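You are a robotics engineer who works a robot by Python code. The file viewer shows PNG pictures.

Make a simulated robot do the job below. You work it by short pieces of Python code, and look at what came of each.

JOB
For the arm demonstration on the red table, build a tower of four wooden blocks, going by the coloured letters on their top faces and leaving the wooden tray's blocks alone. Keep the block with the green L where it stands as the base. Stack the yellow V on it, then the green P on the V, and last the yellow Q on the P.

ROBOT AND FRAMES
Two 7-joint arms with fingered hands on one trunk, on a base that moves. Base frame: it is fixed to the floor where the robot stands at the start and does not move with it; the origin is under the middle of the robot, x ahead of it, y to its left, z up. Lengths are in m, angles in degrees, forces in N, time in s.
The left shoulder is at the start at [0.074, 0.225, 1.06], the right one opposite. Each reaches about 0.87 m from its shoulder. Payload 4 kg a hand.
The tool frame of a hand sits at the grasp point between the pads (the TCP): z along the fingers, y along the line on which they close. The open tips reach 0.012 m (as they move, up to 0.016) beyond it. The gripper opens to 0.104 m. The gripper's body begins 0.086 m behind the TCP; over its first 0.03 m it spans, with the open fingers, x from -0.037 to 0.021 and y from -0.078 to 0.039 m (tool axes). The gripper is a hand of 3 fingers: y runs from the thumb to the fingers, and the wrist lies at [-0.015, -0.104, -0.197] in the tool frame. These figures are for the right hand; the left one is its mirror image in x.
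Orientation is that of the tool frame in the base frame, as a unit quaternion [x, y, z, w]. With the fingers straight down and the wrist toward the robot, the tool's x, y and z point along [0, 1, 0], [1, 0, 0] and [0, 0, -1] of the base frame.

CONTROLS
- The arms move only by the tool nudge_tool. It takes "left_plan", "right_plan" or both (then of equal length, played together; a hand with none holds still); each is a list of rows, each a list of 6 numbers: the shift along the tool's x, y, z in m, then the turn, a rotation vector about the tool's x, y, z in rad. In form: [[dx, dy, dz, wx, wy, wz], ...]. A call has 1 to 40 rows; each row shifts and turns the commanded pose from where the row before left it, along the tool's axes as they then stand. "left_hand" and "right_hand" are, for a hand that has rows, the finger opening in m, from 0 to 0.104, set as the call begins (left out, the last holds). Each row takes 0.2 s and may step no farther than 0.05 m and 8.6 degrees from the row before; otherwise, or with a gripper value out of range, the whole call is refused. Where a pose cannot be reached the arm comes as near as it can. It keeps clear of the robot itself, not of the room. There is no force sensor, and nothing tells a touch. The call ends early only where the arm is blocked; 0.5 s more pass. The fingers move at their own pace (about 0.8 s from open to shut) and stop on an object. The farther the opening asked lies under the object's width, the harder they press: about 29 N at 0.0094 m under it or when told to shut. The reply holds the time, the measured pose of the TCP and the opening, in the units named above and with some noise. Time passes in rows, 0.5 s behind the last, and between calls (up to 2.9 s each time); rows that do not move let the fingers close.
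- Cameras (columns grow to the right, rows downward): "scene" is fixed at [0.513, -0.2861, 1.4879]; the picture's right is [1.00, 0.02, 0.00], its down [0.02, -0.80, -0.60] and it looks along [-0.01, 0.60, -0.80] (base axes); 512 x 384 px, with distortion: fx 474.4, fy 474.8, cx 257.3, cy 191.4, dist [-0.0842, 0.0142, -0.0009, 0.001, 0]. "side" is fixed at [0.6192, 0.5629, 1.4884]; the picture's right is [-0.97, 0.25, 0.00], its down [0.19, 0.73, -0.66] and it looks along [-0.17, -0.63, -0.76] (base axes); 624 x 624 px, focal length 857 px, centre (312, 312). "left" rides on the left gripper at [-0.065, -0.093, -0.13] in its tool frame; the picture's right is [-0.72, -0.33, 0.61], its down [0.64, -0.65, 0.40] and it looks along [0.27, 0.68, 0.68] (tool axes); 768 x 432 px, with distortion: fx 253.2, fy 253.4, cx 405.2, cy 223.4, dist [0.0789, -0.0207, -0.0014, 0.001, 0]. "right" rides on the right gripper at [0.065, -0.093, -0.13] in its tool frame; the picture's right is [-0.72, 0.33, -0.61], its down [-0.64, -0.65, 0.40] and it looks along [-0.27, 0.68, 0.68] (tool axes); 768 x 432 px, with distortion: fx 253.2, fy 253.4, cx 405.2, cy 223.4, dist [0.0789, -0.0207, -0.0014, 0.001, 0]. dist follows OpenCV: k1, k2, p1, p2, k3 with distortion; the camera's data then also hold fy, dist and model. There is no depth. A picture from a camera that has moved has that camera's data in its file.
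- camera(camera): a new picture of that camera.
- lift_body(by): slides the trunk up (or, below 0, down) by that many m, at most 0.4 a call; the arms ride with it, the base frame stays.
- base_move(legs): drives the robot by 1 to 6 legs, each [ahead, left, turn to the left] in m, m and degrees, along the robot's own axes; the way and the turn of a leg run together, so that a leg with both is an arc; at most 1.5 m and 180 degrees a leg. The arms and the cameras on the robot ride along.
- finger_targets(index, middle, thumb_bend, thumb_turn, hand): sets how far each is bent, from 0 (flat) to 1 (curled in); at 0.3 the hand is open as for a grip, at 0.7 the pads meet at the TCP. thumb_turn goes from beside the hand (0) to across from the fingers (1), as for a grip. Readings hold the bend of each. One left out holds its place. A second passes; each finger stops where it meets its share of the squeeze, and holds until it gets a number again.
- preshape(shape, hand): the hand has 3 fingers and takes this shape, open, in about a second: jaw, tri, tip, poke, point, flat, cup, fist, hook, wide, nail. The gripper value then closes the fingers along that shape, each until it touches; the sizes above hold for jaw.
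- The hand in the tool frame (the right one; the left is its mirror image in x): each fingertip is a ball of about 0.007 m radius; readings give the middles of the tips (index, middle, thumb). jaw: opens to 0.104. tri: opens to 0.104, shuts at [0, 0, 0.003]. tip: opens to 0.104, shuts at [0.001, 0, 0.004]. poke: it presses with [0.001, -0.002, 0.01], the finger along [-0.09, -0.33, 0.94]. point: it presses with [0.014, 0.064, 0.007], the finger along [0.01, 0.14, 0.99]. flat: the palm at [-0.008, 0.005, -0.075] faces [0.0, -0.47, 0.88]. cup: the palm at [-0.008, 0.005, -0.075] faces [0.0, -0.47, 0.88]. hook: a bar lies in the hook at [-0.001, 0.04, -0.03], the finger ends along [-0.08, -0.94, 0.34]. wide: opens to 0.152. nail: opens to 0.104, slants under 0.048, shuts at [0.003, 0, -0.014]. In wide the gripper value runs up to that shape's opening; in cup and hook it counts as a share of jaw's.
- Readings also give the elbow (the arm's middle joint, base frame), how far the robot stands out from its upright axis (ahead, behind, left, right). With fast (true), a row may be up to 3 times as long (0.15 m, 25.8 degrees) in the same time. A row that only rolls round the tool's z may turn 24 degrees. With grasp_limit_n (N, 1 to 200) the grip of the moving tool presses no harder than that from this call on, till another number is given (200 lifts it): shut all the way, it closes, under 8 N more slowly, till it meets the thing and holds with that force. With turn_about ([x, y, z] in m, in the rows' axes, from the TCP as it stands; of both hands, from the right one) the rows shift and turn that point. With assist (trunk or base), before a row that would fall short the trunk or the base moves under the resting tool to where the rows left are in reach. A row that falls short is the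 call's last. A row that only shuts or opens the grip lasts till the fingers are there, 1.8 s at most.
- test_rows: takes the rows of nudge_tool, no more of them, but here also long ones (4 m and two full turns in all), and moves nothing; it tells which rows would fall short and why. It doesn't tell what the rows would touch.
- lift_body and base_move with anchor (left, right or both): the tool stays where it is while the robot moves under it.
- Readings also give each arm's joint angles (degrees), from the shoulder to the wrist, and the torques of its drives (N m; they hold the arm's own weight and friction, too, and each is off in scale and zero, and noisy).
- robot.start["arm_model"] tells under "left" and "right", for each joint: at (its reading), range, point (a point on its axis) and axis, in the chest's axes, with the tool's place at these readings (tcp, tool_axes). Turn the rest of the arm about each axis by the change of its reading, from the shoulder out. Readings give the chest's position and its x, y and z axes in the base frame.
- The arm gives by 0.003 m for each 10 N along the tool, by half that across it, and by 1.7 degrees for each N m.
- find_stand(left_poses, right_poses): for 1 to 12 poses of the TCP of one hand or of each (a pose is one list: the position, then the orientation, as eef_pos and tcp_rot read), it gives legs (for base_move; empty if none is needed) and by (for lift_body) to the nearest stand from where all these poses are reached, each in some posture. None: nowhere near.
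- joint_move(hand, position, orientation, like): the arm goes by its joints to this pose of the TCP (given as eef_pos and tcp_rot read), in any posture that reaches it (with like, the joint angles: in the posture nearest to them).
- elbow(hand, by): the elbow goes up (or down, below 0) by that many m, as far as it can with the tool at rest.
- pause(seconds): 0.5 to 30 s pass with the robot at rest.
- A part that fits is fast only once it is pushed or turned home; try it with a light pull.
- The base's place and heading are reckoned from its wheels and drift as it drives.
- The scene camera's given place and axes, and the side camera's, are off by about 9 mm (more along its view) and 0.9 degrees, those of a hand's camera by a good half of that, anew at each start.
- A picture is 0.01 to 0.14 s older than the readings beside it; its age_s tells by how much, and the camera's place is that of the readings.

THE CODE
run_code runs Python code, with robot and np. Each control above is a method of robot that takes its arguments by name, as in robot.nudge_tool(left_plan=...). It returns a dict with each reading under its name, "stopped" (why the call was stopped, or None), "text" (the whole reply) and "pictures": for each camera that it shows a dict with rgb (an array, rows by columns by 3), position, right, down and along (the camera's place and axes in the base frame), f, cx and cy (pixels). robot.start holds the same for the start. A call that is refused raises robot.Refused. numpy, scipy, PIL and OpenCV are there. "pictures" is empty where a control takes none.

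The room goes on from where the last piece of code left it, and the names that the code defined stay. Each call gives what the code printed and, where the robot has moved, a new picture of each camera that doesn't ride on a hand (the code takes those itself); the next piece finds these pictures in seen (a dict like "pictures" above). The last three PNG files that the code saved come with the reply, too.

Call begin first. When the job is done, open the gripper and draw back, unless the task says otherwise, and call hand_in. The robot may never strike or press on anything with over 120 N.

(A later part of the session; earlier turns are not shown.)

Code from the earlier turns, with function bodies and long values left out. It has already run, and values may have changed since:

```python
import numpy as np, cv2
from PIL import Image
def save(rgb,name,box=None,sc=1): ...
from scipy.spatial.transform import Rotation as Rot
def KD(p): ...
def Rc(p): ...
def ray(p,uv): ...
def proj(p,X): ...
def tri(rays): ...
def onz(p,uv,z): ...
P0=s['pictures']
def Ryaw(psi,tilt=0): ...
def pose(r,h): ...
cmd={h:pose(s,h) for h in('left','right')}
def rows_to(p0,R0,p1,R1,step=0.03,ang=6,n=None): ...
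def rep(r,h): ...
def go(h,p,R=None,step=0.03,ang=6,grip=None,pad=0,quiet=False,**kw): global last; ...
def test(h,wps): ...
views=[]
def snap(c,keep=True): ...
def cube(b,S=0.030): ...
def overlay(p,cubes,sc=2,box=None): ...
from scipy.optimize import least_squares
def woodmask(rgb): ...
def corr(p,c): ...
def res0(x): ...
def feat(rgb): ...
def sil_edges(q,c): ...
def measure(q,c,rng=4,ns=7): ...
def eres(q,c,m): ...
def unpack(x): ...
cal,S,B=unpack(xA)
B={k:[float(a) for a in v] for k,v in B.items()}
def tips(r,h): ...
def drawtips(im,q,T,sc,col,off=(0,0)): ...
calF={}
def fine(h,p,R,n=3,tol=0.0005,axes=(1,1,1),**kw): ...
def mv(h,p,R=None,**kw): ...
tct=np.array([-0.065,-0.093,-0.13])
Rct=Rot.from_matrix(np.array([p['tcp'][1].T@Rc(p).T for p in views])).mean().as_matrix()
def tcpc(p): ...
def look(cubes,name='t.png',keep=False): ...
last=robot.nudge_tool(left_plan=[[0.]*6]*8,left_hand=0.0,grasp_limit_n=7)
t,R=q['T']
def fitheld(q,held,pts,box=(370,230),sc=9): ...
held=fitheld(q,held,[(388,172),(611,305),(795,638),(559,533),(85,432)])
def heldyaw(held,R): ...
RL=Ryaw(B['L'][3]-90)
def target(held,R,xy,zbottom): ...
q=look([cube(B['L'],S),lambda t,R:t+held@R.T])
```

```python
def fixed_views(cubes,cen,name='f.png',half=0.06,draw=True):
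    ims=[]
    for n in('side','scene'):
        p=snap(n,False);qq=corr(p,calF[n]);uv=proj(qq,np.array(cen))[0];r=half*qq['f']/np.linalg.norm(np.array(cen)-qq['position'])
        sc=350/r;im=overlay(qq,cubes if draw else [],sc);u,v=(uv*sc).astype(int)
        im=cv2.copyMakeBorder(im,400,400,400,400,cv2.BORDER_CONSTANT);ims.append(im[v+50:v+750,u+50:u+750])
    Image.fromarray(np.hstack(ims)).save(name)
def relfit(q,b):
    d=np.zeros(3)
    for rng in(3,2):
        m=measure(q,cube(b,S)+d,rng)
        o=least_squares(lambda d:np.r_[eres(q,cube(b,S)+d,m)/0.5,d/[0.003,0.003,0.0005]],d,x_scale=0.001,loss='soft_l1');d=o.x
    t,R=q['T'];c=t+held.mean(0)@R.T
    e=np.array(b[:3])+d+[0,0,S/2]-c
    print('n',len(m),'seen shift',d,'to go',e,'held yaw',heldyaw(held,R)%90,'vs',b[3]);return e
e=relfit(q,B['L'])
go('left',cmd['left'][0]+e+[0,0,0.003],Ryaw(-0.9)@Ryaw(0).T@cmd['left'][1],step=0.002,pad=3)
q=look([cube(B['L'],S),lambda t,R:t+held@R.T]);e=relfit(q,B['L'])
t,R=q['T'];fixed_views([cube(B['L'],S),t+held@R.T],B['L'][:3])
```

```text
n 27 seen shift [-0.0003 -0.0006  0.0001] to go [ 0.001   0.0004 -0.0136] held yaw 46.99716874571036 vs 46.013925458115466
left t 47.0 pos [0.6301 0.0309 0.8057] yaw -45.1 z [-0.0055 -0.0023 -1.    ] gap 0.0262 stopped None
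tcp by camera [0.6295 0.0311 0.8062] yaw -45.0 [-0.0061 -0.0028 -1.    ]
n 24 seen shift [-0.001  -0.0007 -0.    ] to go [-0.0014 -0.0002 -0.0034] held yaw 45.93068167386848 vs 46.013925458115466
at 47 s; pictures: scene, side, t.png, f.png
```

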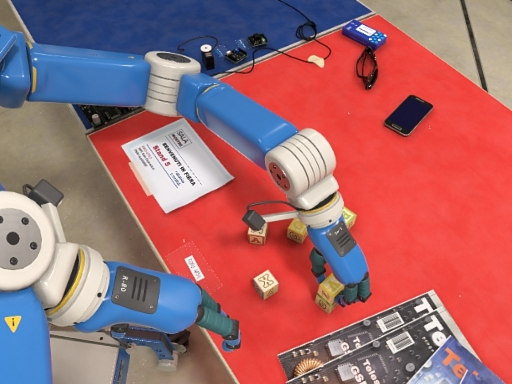

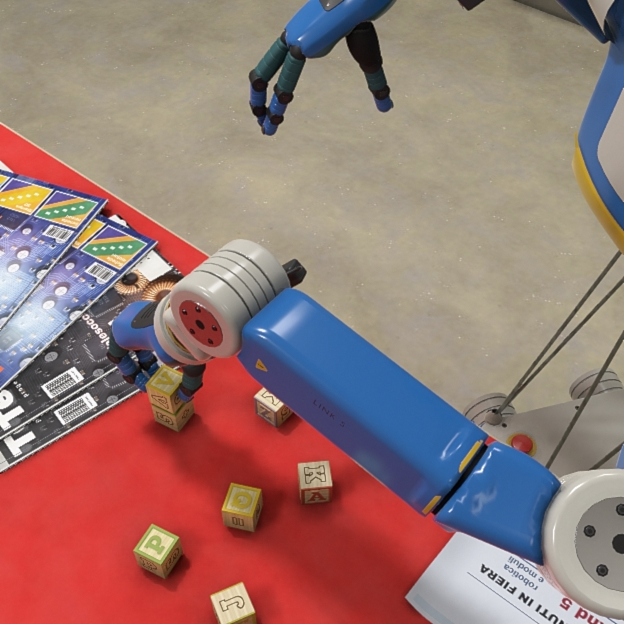

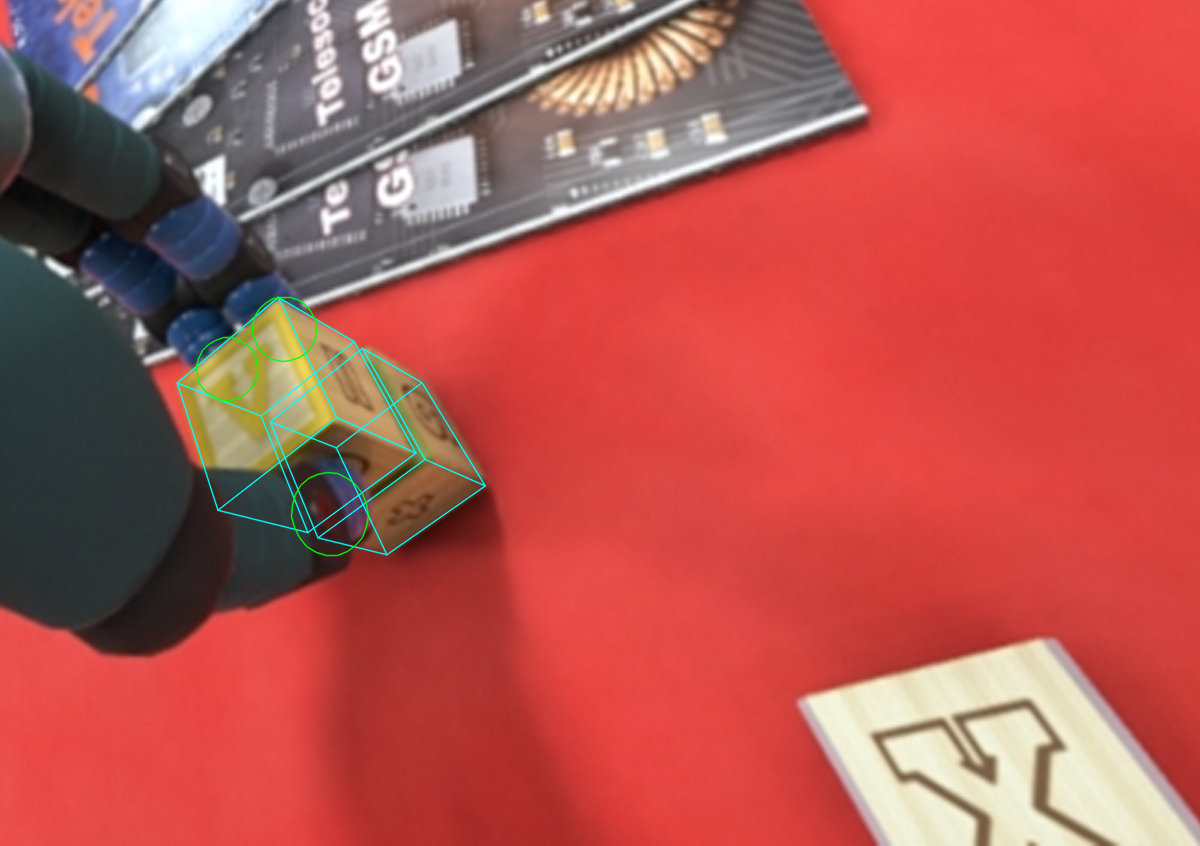

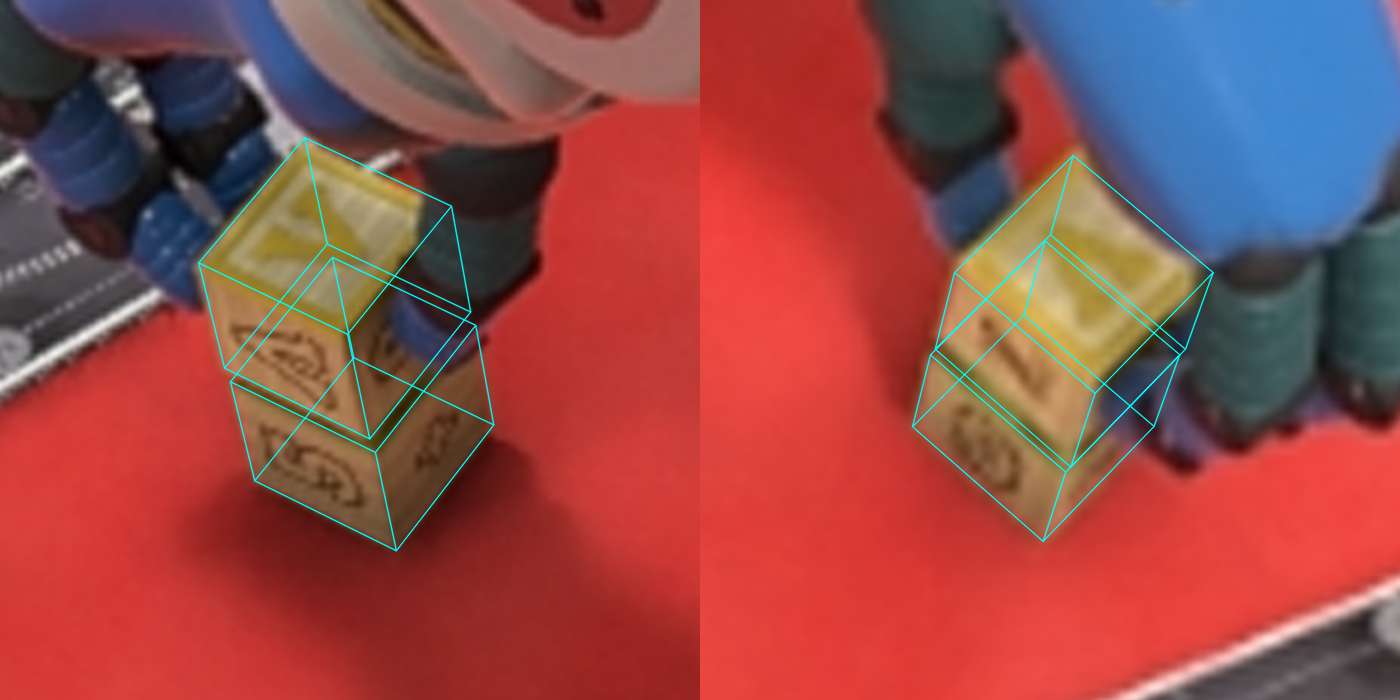

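```python
go('left',cmd['left'][0]+[-0.001,-0.0003,-0.001],step=0.002,pad=1,quiet=True)
go('left',cmd['left'][0]+[0,0,-0.0028],step=0.001,pad=3)
q=look([]);e=relfit(q,B['L'])
fixed_views([],B['L'][:3])
```

```text
left t 48.8 pos [0.6301 0.0314 0.8018] yaw -45.1 z [-0.0045  0.0003 -1.    ] gap 0.0258 stopped None
tcp by camera [0.6298 0.0309 0.8009] yaw -44.9 [-0.0029 -0.0024 -1.    ]
n 22 seen shift [-0.0006 -0.0006 -0.    ] to go [-0.0012  0.0002  0.0019] held yaw 46.007040556573905 vs 46.013925458115466
at 49 s; pictures: scene, side, t.png, f.png
```

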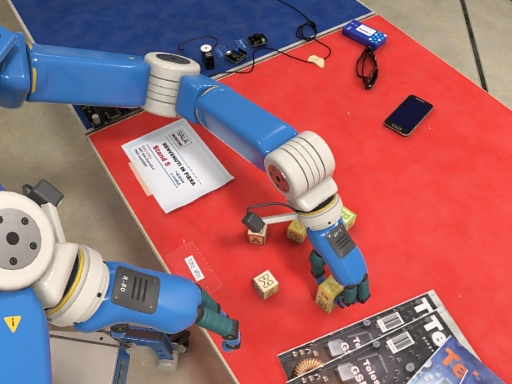

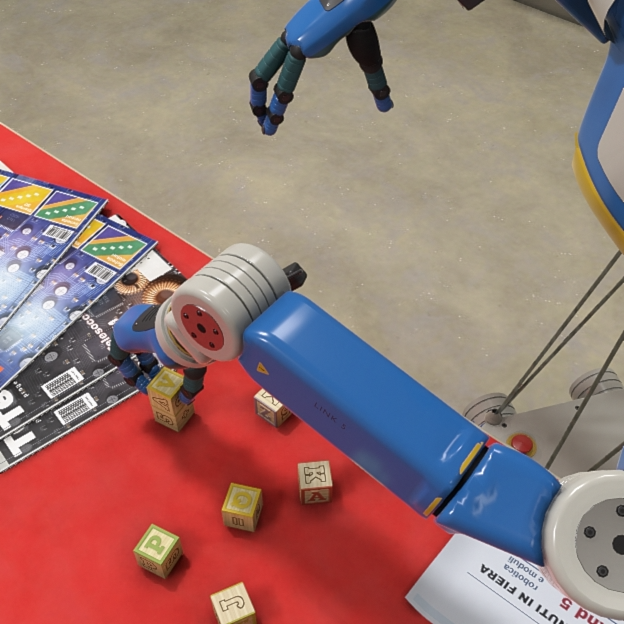

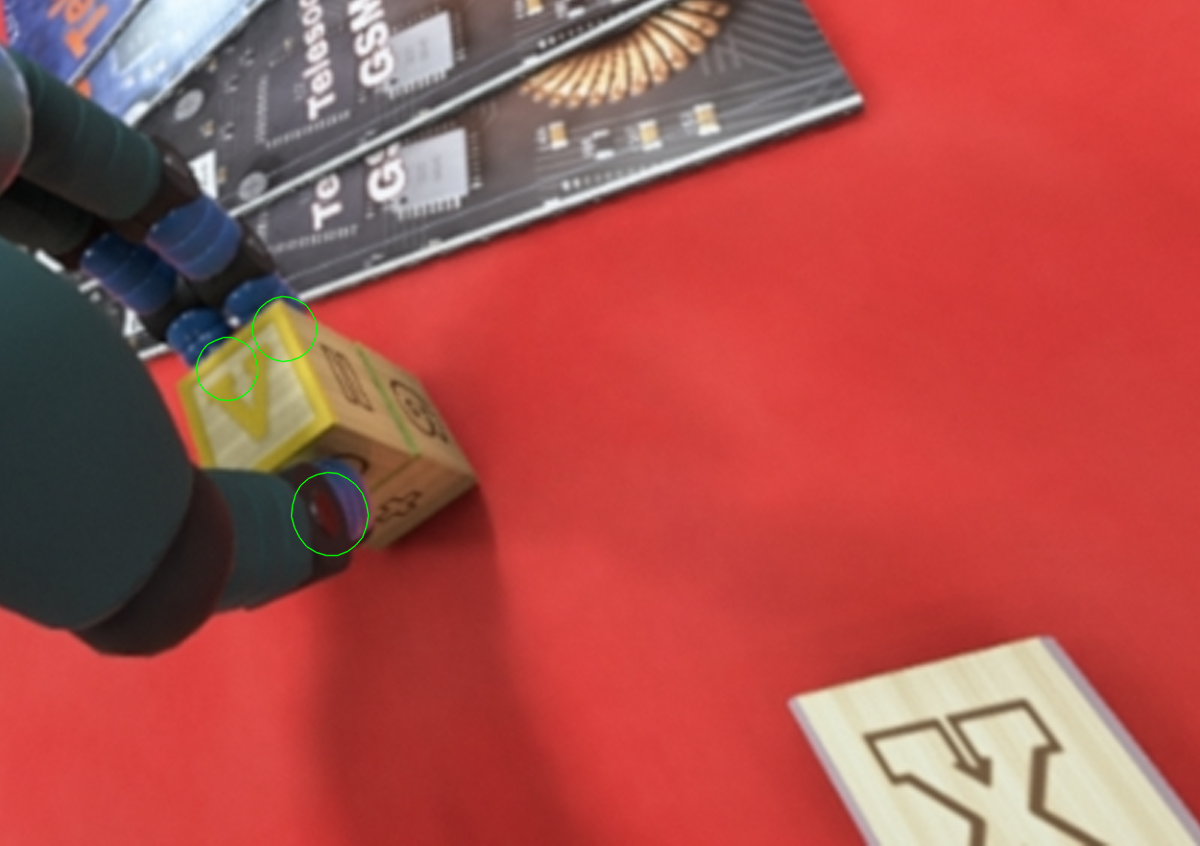

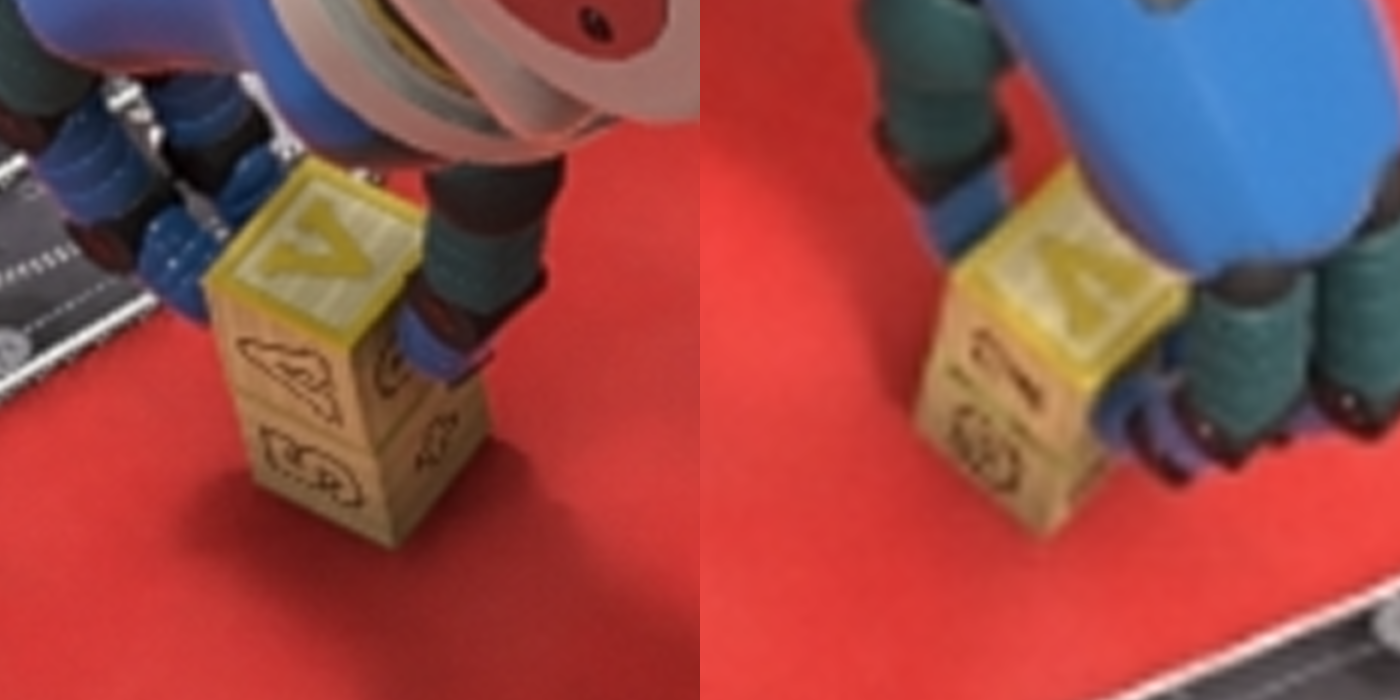

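```python
last=robot.nudge_tool(left_plan=[[0.]*6]*3,left_hand=0.036);rep(last,'left')
last=robot.nudge_tool(left_plan=[[0.]*6]*3,left_hand=0.058);rep(last,'left')
go('left',cmd['left'][0]+[0,0,0.06],step=0.008,pad=2)
B['V']=[B['L'][0]+0.0008,B['L'][1]+0.0003,B['L'][2]+S,46.]
q=look([cube(B['L'],S),cube(B['V'],S)],'t0.png')
RP=Ryaw(B['P'][3]-90);pP=np.array([B['P'][0],B['P'][1],0])-0.001*RP[:,0]
go('left',pP+[0,0,0.86],RP,step=0.02)
go('left',pP+[0,0,0.805],RP,step=0.01,pad=3)
q=look([cube(b,S) for b in B.values()])
fixed_views([],B['L'][:3])
```

```text
left t 50.2 pos [0.6301 0.0313 0.8013] yaw -45.1 z [-0.0055 -0.0023 -1.    ] gap 0.0357 stopped None
left t 51.4 pos [0.6301 0.0313 0.8014] yaw -45.1 z [-0.0045  0.0003 -1.    ] gap 0.056 stopped None
left t 53.9 pos [0.6297 0.0327 0.8594] yaw -45.1 z [-0.0045  0.0003 -1.    ] gap 0.056 stopped None
tcp by camera [0.6292 0.0318 0.8601] yaw -45.0 [-0.005  -0.0031 -1.    ]
left t 55.9 pos [0.6667 0.1869 0.8626] yaw -42.2 z [-0.0028 -0.0034 -1.    ] gap 0.056 stopped None
left t 57.8 pos [0.6666 0.1851 0.8066] yaw -42.2 z [-0.001  -0.0026 -1.    ] gap 0.056 stopped None
tcp by camera [0.6656 0.1855 0.8072] yaw -42.3 [-0.0012 -0.003  -1.    ]
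at 58 s; pictures: scene, side, t0.png, t.png, f.png
```

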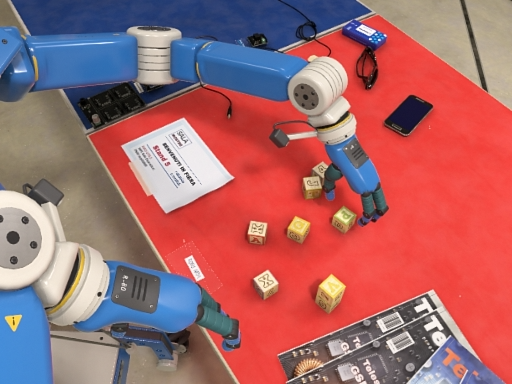

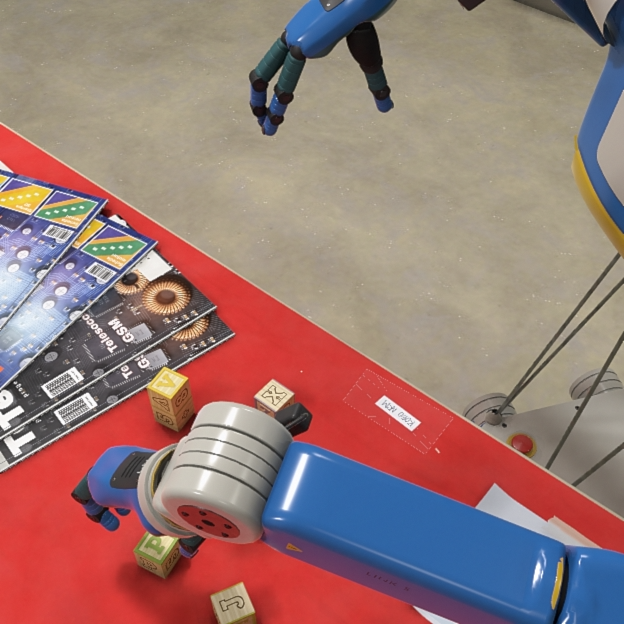

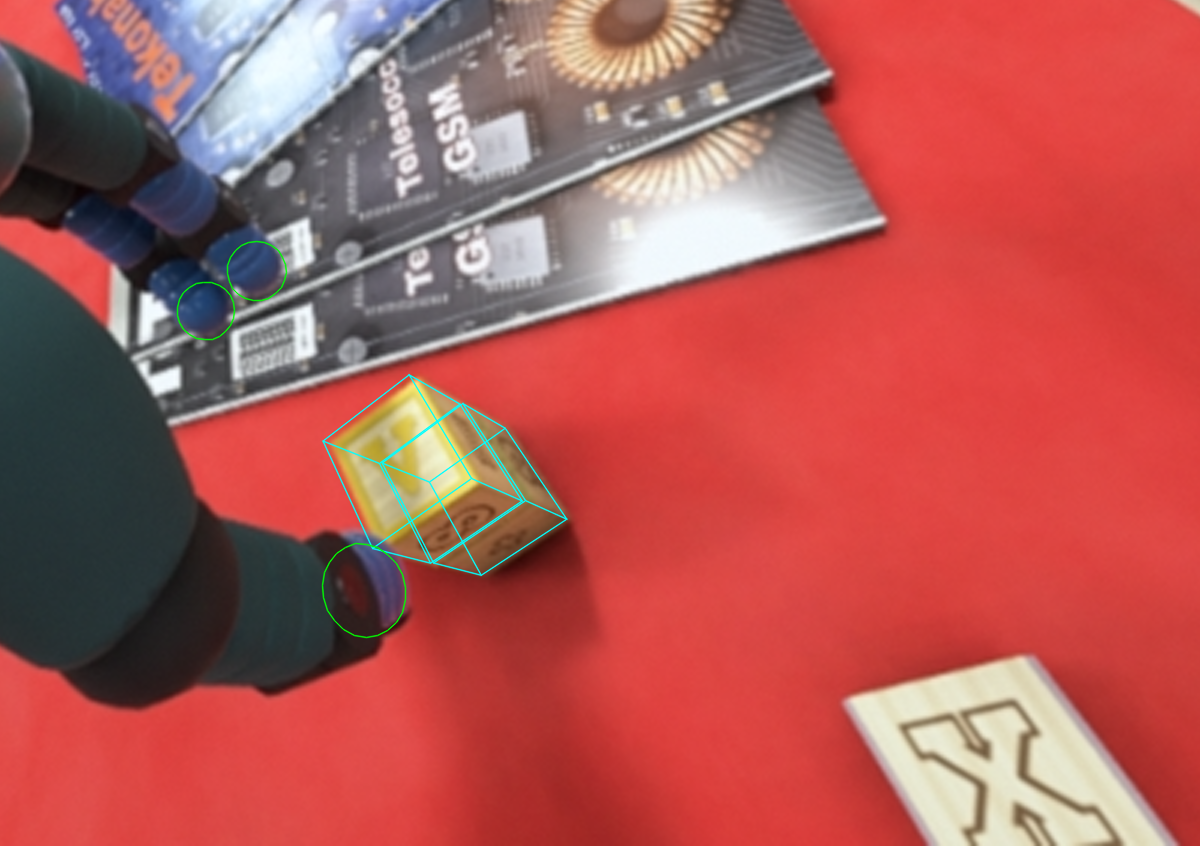

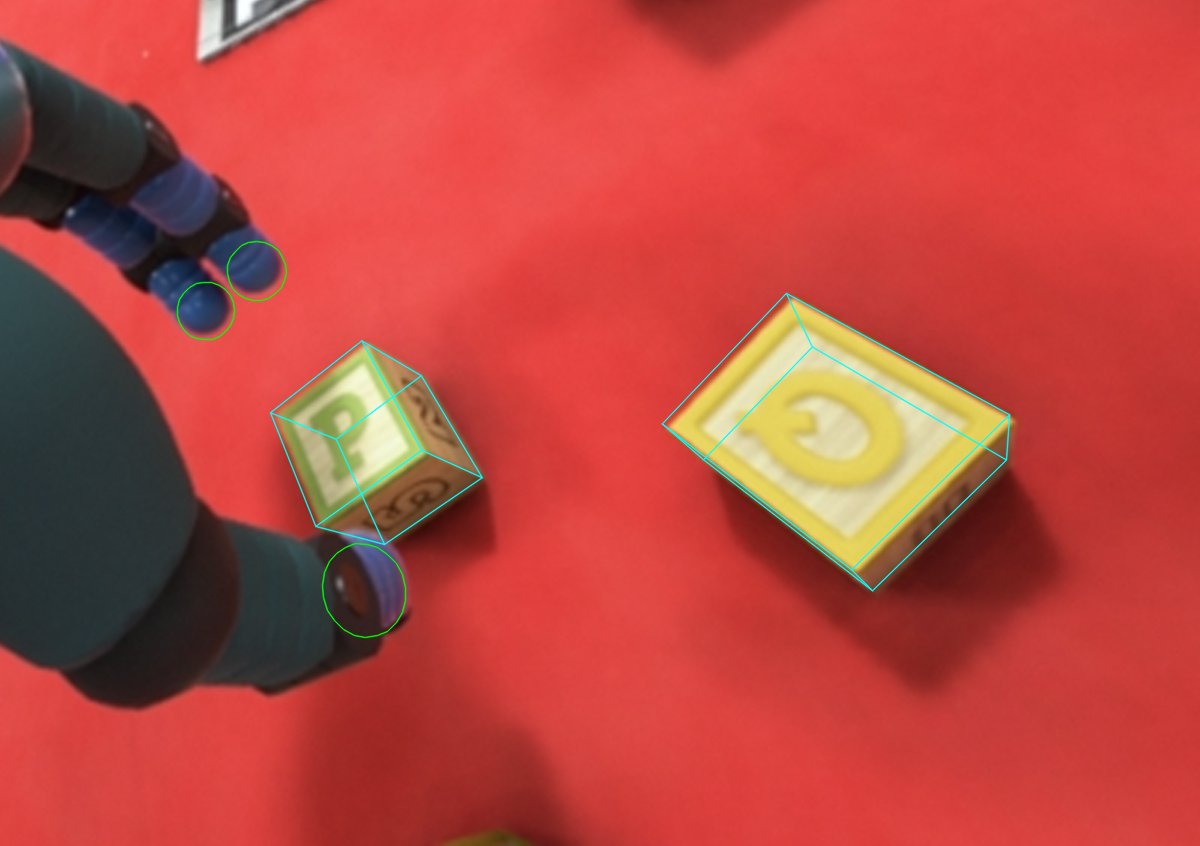

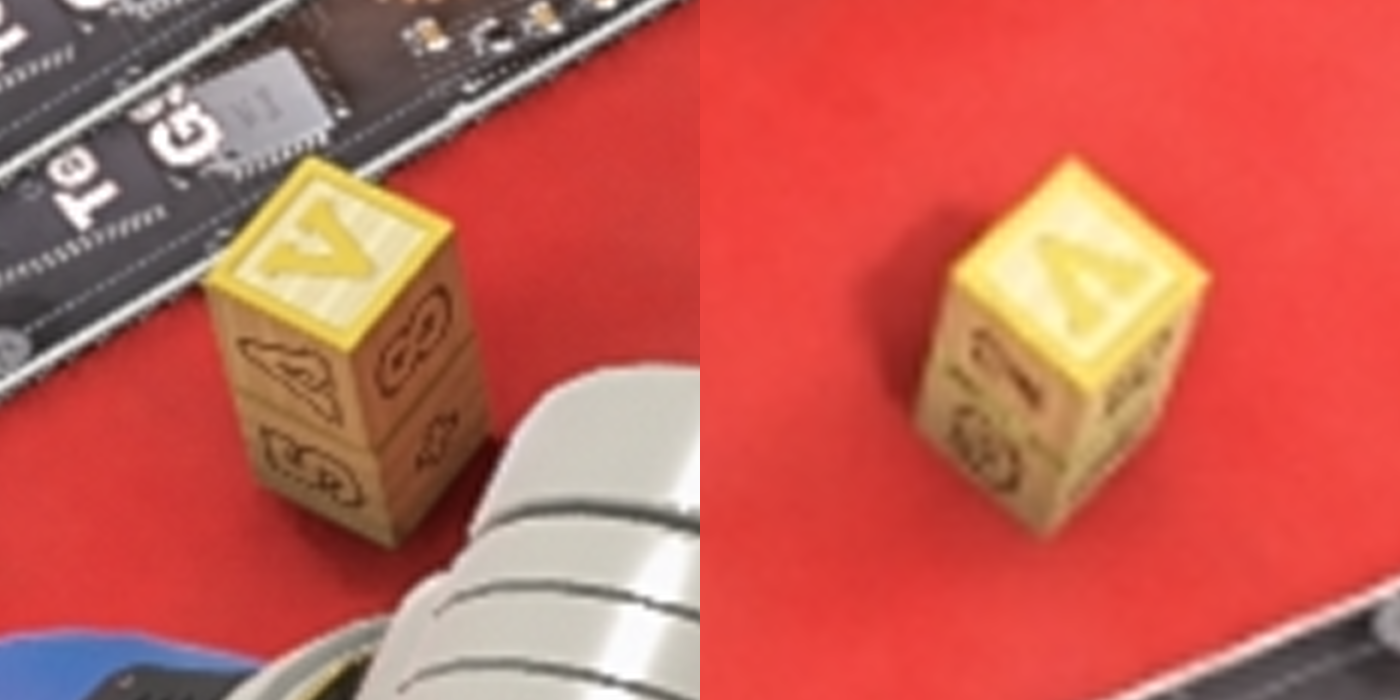

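```python
qs=corr(P0['side'],calF['side'])
oth={'J':[(498,812),(543,918),(387,862)],'K':[(692,394),(802,386),(814,477),(701,486)],'X':[(606,101),(683,156),(615,214),(538,166)]}
RQ=Ryaw(B['Q'][3]-90);pQ=np.array([B['Q'][0],B['Q'][1],0])-0.001*RQ[:,0]
for k,v in oth.items():
    W=np.array([onz(qs,(100+u[0]/3.5-.5,350+u[1]/3.5-.5),B['L'][2]) for u in v])
    print(k,W[:,:2].tolist());print(' in P grasp frame',((W-pP)@RP)[:,:2].round(4).tolist());print(' in Q grasp frame',((W-pQ)@RQ)[:,:2].round(4).tolist())
```

```text
J [[0.6005599230992523, 0.24004140444470778], [0.5956442575710835, 0.2689668295092803], [0.6293900270357061, 0.24543170056910524]]
 in P grasp frame [[-0.0031, -0.0861], [0.0151, -0.1092], [0.0202, -0.0683]]
 in Q grasp frame [[0.0772, -0.0232], [0.1003, -0.0413], [0.0957, -0.0004]]
K [[0.5245660029951151, 0.13734138585379257], [0.4948730274868871, 0.14275505851024828], [0.49945177916115197, 0.17063123622140208], [0.5293169245282423, 0.16536647397313164]]
 in P grasp frame [[-0.1302, -0.0738], [-0.1461, -0.0995], [-0.1223, -0.1147], [-0.1062, -0.089]]
 in Q grasp frame [[-0.0493, -0.0408], [-0.0588, -0.0695], [-0.0321, -0.0788], [-0.0224, -0.0501]]
X [[0.5241725834808393, 0.03429068645332978], [0.5071775279586094, 0.059489303421917994], [0.531007681760419, 0.07412382491565472], [0.5486303832473466, 0.051962824989166934]]
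 in P grasp frame [[-0.207, -0.0051], [-0.1997, -0.0346], [-0.1729, -0.0267], [-0.1775, 0.0013]]
 in Q grasp frame [[-0.14, 0.0081], [-0.126, -0.0189], [-0.1018, -0.005], [-0.1128, 0.0211]]
at 58 s; pictures: none, as the robot has not moved
```

```python
go('left',pP+[0.0005,0,0.785],RP,step=0.005,pad=1,grip=0.052)
go('left',pP+[0.0005,0,0.7708],RP,step=0.004,pad=3)
q=look([cube(b,S) for b in B.values()])
def seenfit(q,b):
    d=np.zeros(3)
    for rng in(3,2):
        m=measure(q,cube(b,S)+d,rng)
        d=least_squares(lambda d:np.r_[eres(q,cube(b,S)+d,m)/0.5,d/[0.003,0.003,0.0005]],d,x_scale=0.001,loss='soft_l1').x
    t,R=q['T'];h=(cube(b,S)+d-t)@R;print(len(m),d,'block in tool',h.mean(0));return h
held=seenfit(q,B['P'])
```

```text
left t 59.1 pos [0.6678 0.1842 0.7862] yaw -42.2 z [-0.001  -0.0026 -1.    ] gap 0.0522 stopped None
left t 60.6 pos [0.6673 0.1839 0.7719] yaw -42.2 z [-0.001  -0.0026 -1.    ] gap 0.0522 stopped None
tcp by camera [0.667  0.1842 0.7723] yaw -42.2 [-0.0023 -0.004  -1.    ]
30 [ 0.0002  0.0001 -0.0016] block in tool [ 0.0013 -0.0005  0.0057]
at 61 s; pictures: scene, side, t.png
```

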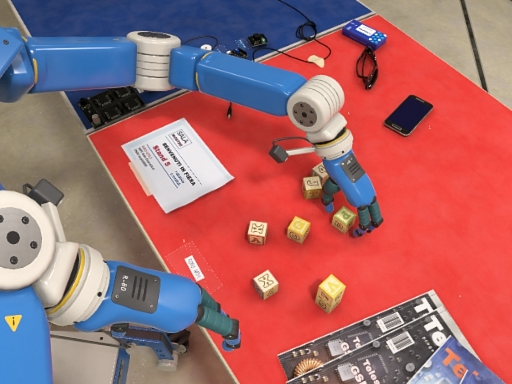

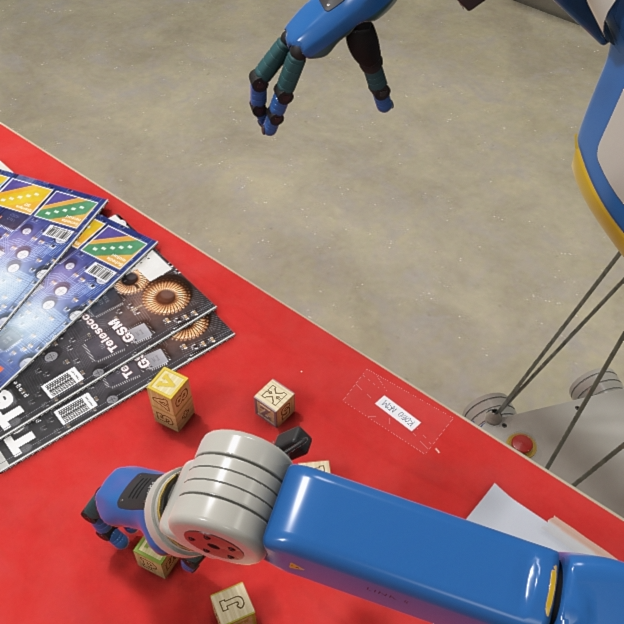

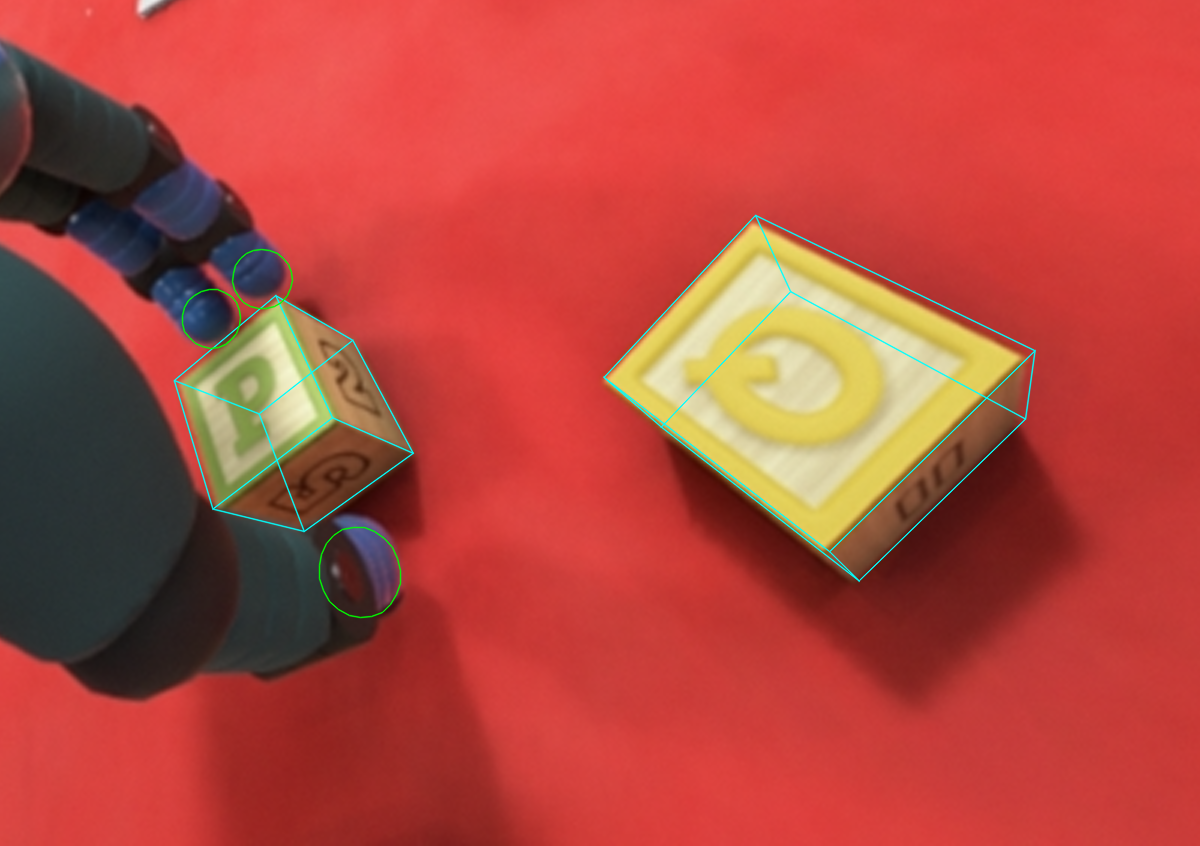

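```python
last=robot.nudge_tool(left_plan=[[0.]*6]*8,left_hand=0.0,grasp_limit_n=7);rep(last,'left');print(last['left_fingertips'],last['left_bend'])
assert 0.022<last['left_finger_gap']<0.032
go('left',cmd['left'][0]+[0,0,0.012],step=0.004,quiet=True)
go('left',cmd['left'][0]+[0,0,0.075],step=0.012,pad=2);print(last['left_fingertips'])
q=look([lambda t,R:t+held@R.T])
save(q['rgb'],'z.png',(370,230,470,330),9)
```

```text
left t 63.6 pos [0.6673 0.184  0.7721] yaw -42.2 z [-0.001  -0.0026 -1.    ] gap 0.0241 stopped None
[[-0.0057, 0.0181, 0.0049], [0.0109, 0.0179, 0.005], [0.0, -0.0209, 0.0031]] [0.61, 0.61, 0.6, 1.0]
left t 66.6 pos [0.6686 0.1854 0.8589] yaw -42.2 z [-0.001  -0.0026 -1.    ] gap 0.024 stopped None
[[-0.0057, 0.0181, 0.0049], [0.0109, 0.0179, 0.005], [0.0, -0.0209, 0.0031]]
tcp by camera [0.6673 0.1854 0.8595] yaw -42.1 [-0.0024 -0.0021 -1.    ]
at 67 s; pictures: scene, side, t.png, z.png
```

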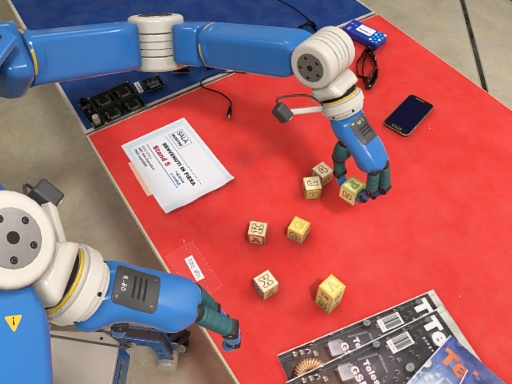

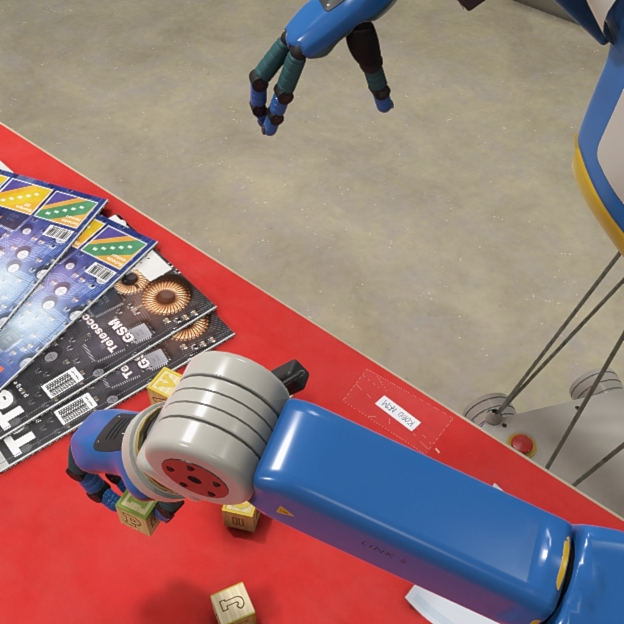

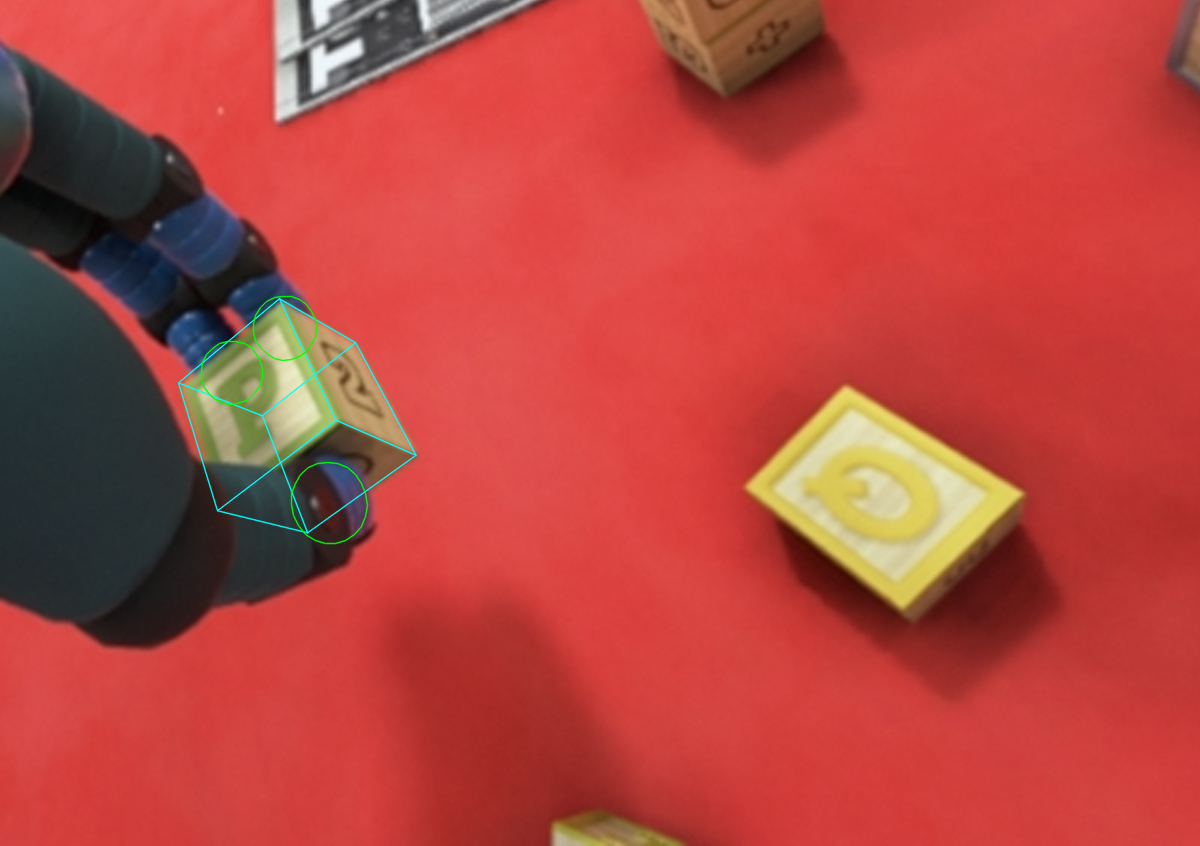

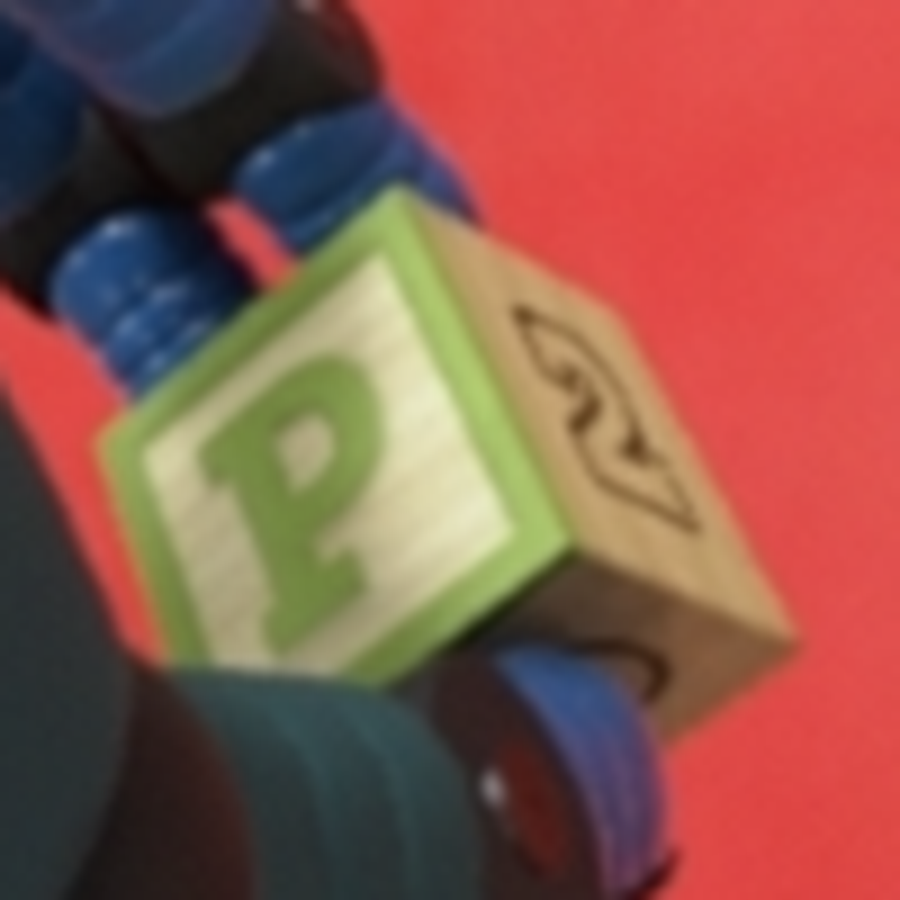

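```python
held=fitheld(q,held,[(397,184),(617,311),(800,645),(573,547),(96,443)]);print(held.mean(0))
def Rfor(held,yaw):
    R=Ryaw(yaw-90);d=(heldyaw(held,R)-yaw+45)%90-45;return Ryaw(yaw-90-d)
RT=Rfor(held,46.0)
B['V']=[B['L'][0]+0.0005,B['L'][1]+0.0002,B['L'][2]+S,46.]
go('left',target(held,RT,B['V'],B['V'][2]+0.028),RT,step=0.015,ang=4,pad=2)
go('left',target(held,RT,B['V'],B['V'][2]+0.007),RT,step=0.004,pad=3)
q=look([cube(B['L'],S),cube(B['V'],S),lambda t,R:t+held@R.T]);e=relfit(q,B['V'])
t,R=q['T'];fixed_views([cube(B['L'],S),cube(B['V'],S),t+held@R.T],B['V'][:3])
```

```text
[2, 6, 5, 1, 3] [ 0.     -0.0003  0.0007] [-0.8316  0.3026 -0.7461] [-0.4 -0.   0.1  0.1  0.6  0.2  0.1  0.  -0.6 -0.4]
[ 0.0013 -0.0008  0.0064]
left t 69.5 pos [0.629  0.0333 0.8625] yaw -45.2 z [-0.0045  0.0003 -1.    ] gap 0.024 stopped None
left t 71.4 pos [0.6306 0.0318 0.8434] yaw -45.2 z [-0.0045  0.0003 -1.    ] gap 0.024 stopped None
tcp by camera [0.6304 0.032  0.8431] yaw -45.1 [-0.0048 -0.     -1.    ]
n 13 seen shift [-0.0009  0.0004  0.    ] to go [-0.0016 -0.0001 -0.0096] held yaw 45.777965888471435 vs 46.0
at 71 s; pictures: scene, side, t.png, f.png
```

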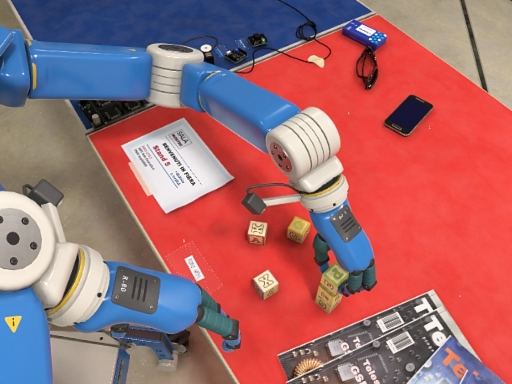

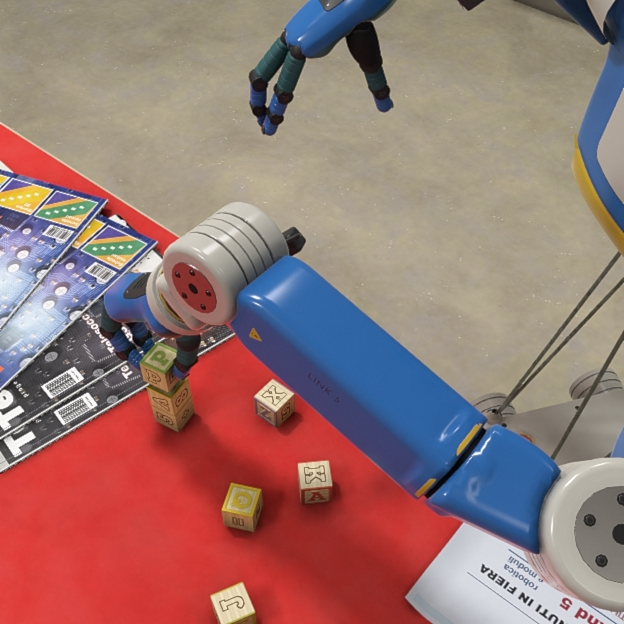

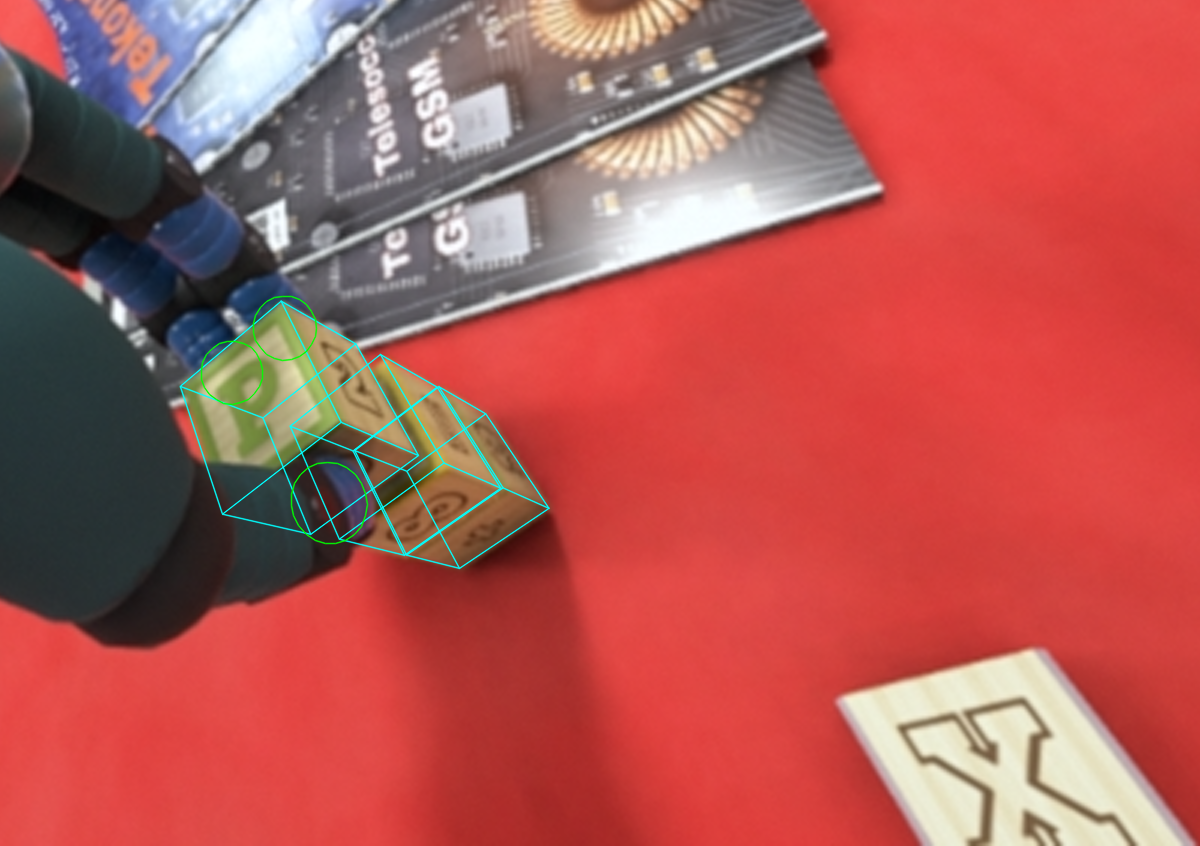

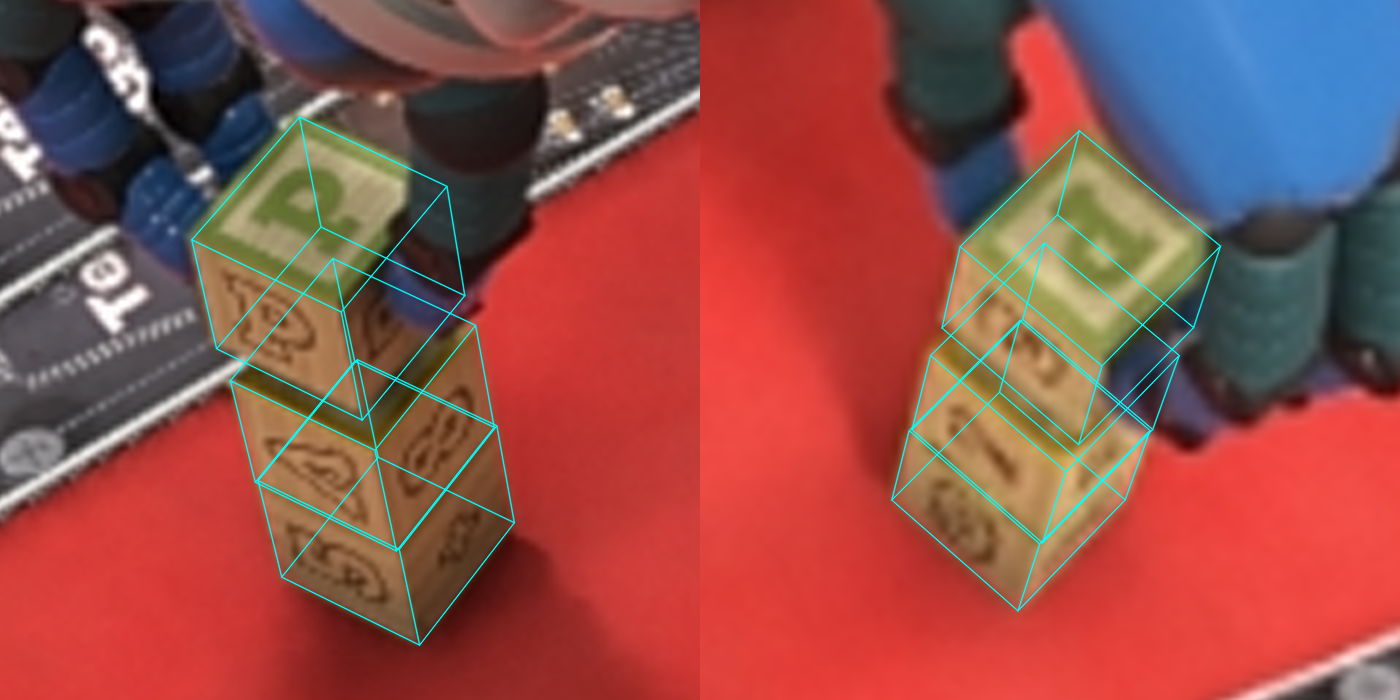

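```python
go('left',cmd['left'][0]+[-0.0017,0,-0.0074],step=0.002,pad=3)
q=look([]);e=relfit(q,B['V'])
fixed_views([],B['V'][:3])
```

```text
left t 72.9 pos [0.6275 0.031  0.835 ] yaw -45.2 z [-0.0026  0.0011 -1.    ] gap 0.024 stopped None
tcp by camera [0.6277 0.0306 0.8341] yaw -45.2 [-0.0044 -0.0013 -1.    ]
n 10 seen shift [-0.0013 -0.0001  0.    ] to go [ 0.0006  0.0008 -0.0006] held yaw 45.69307368482291 vs 46.0
at 73 s; pictures: scene, side, t.png, f.png
```

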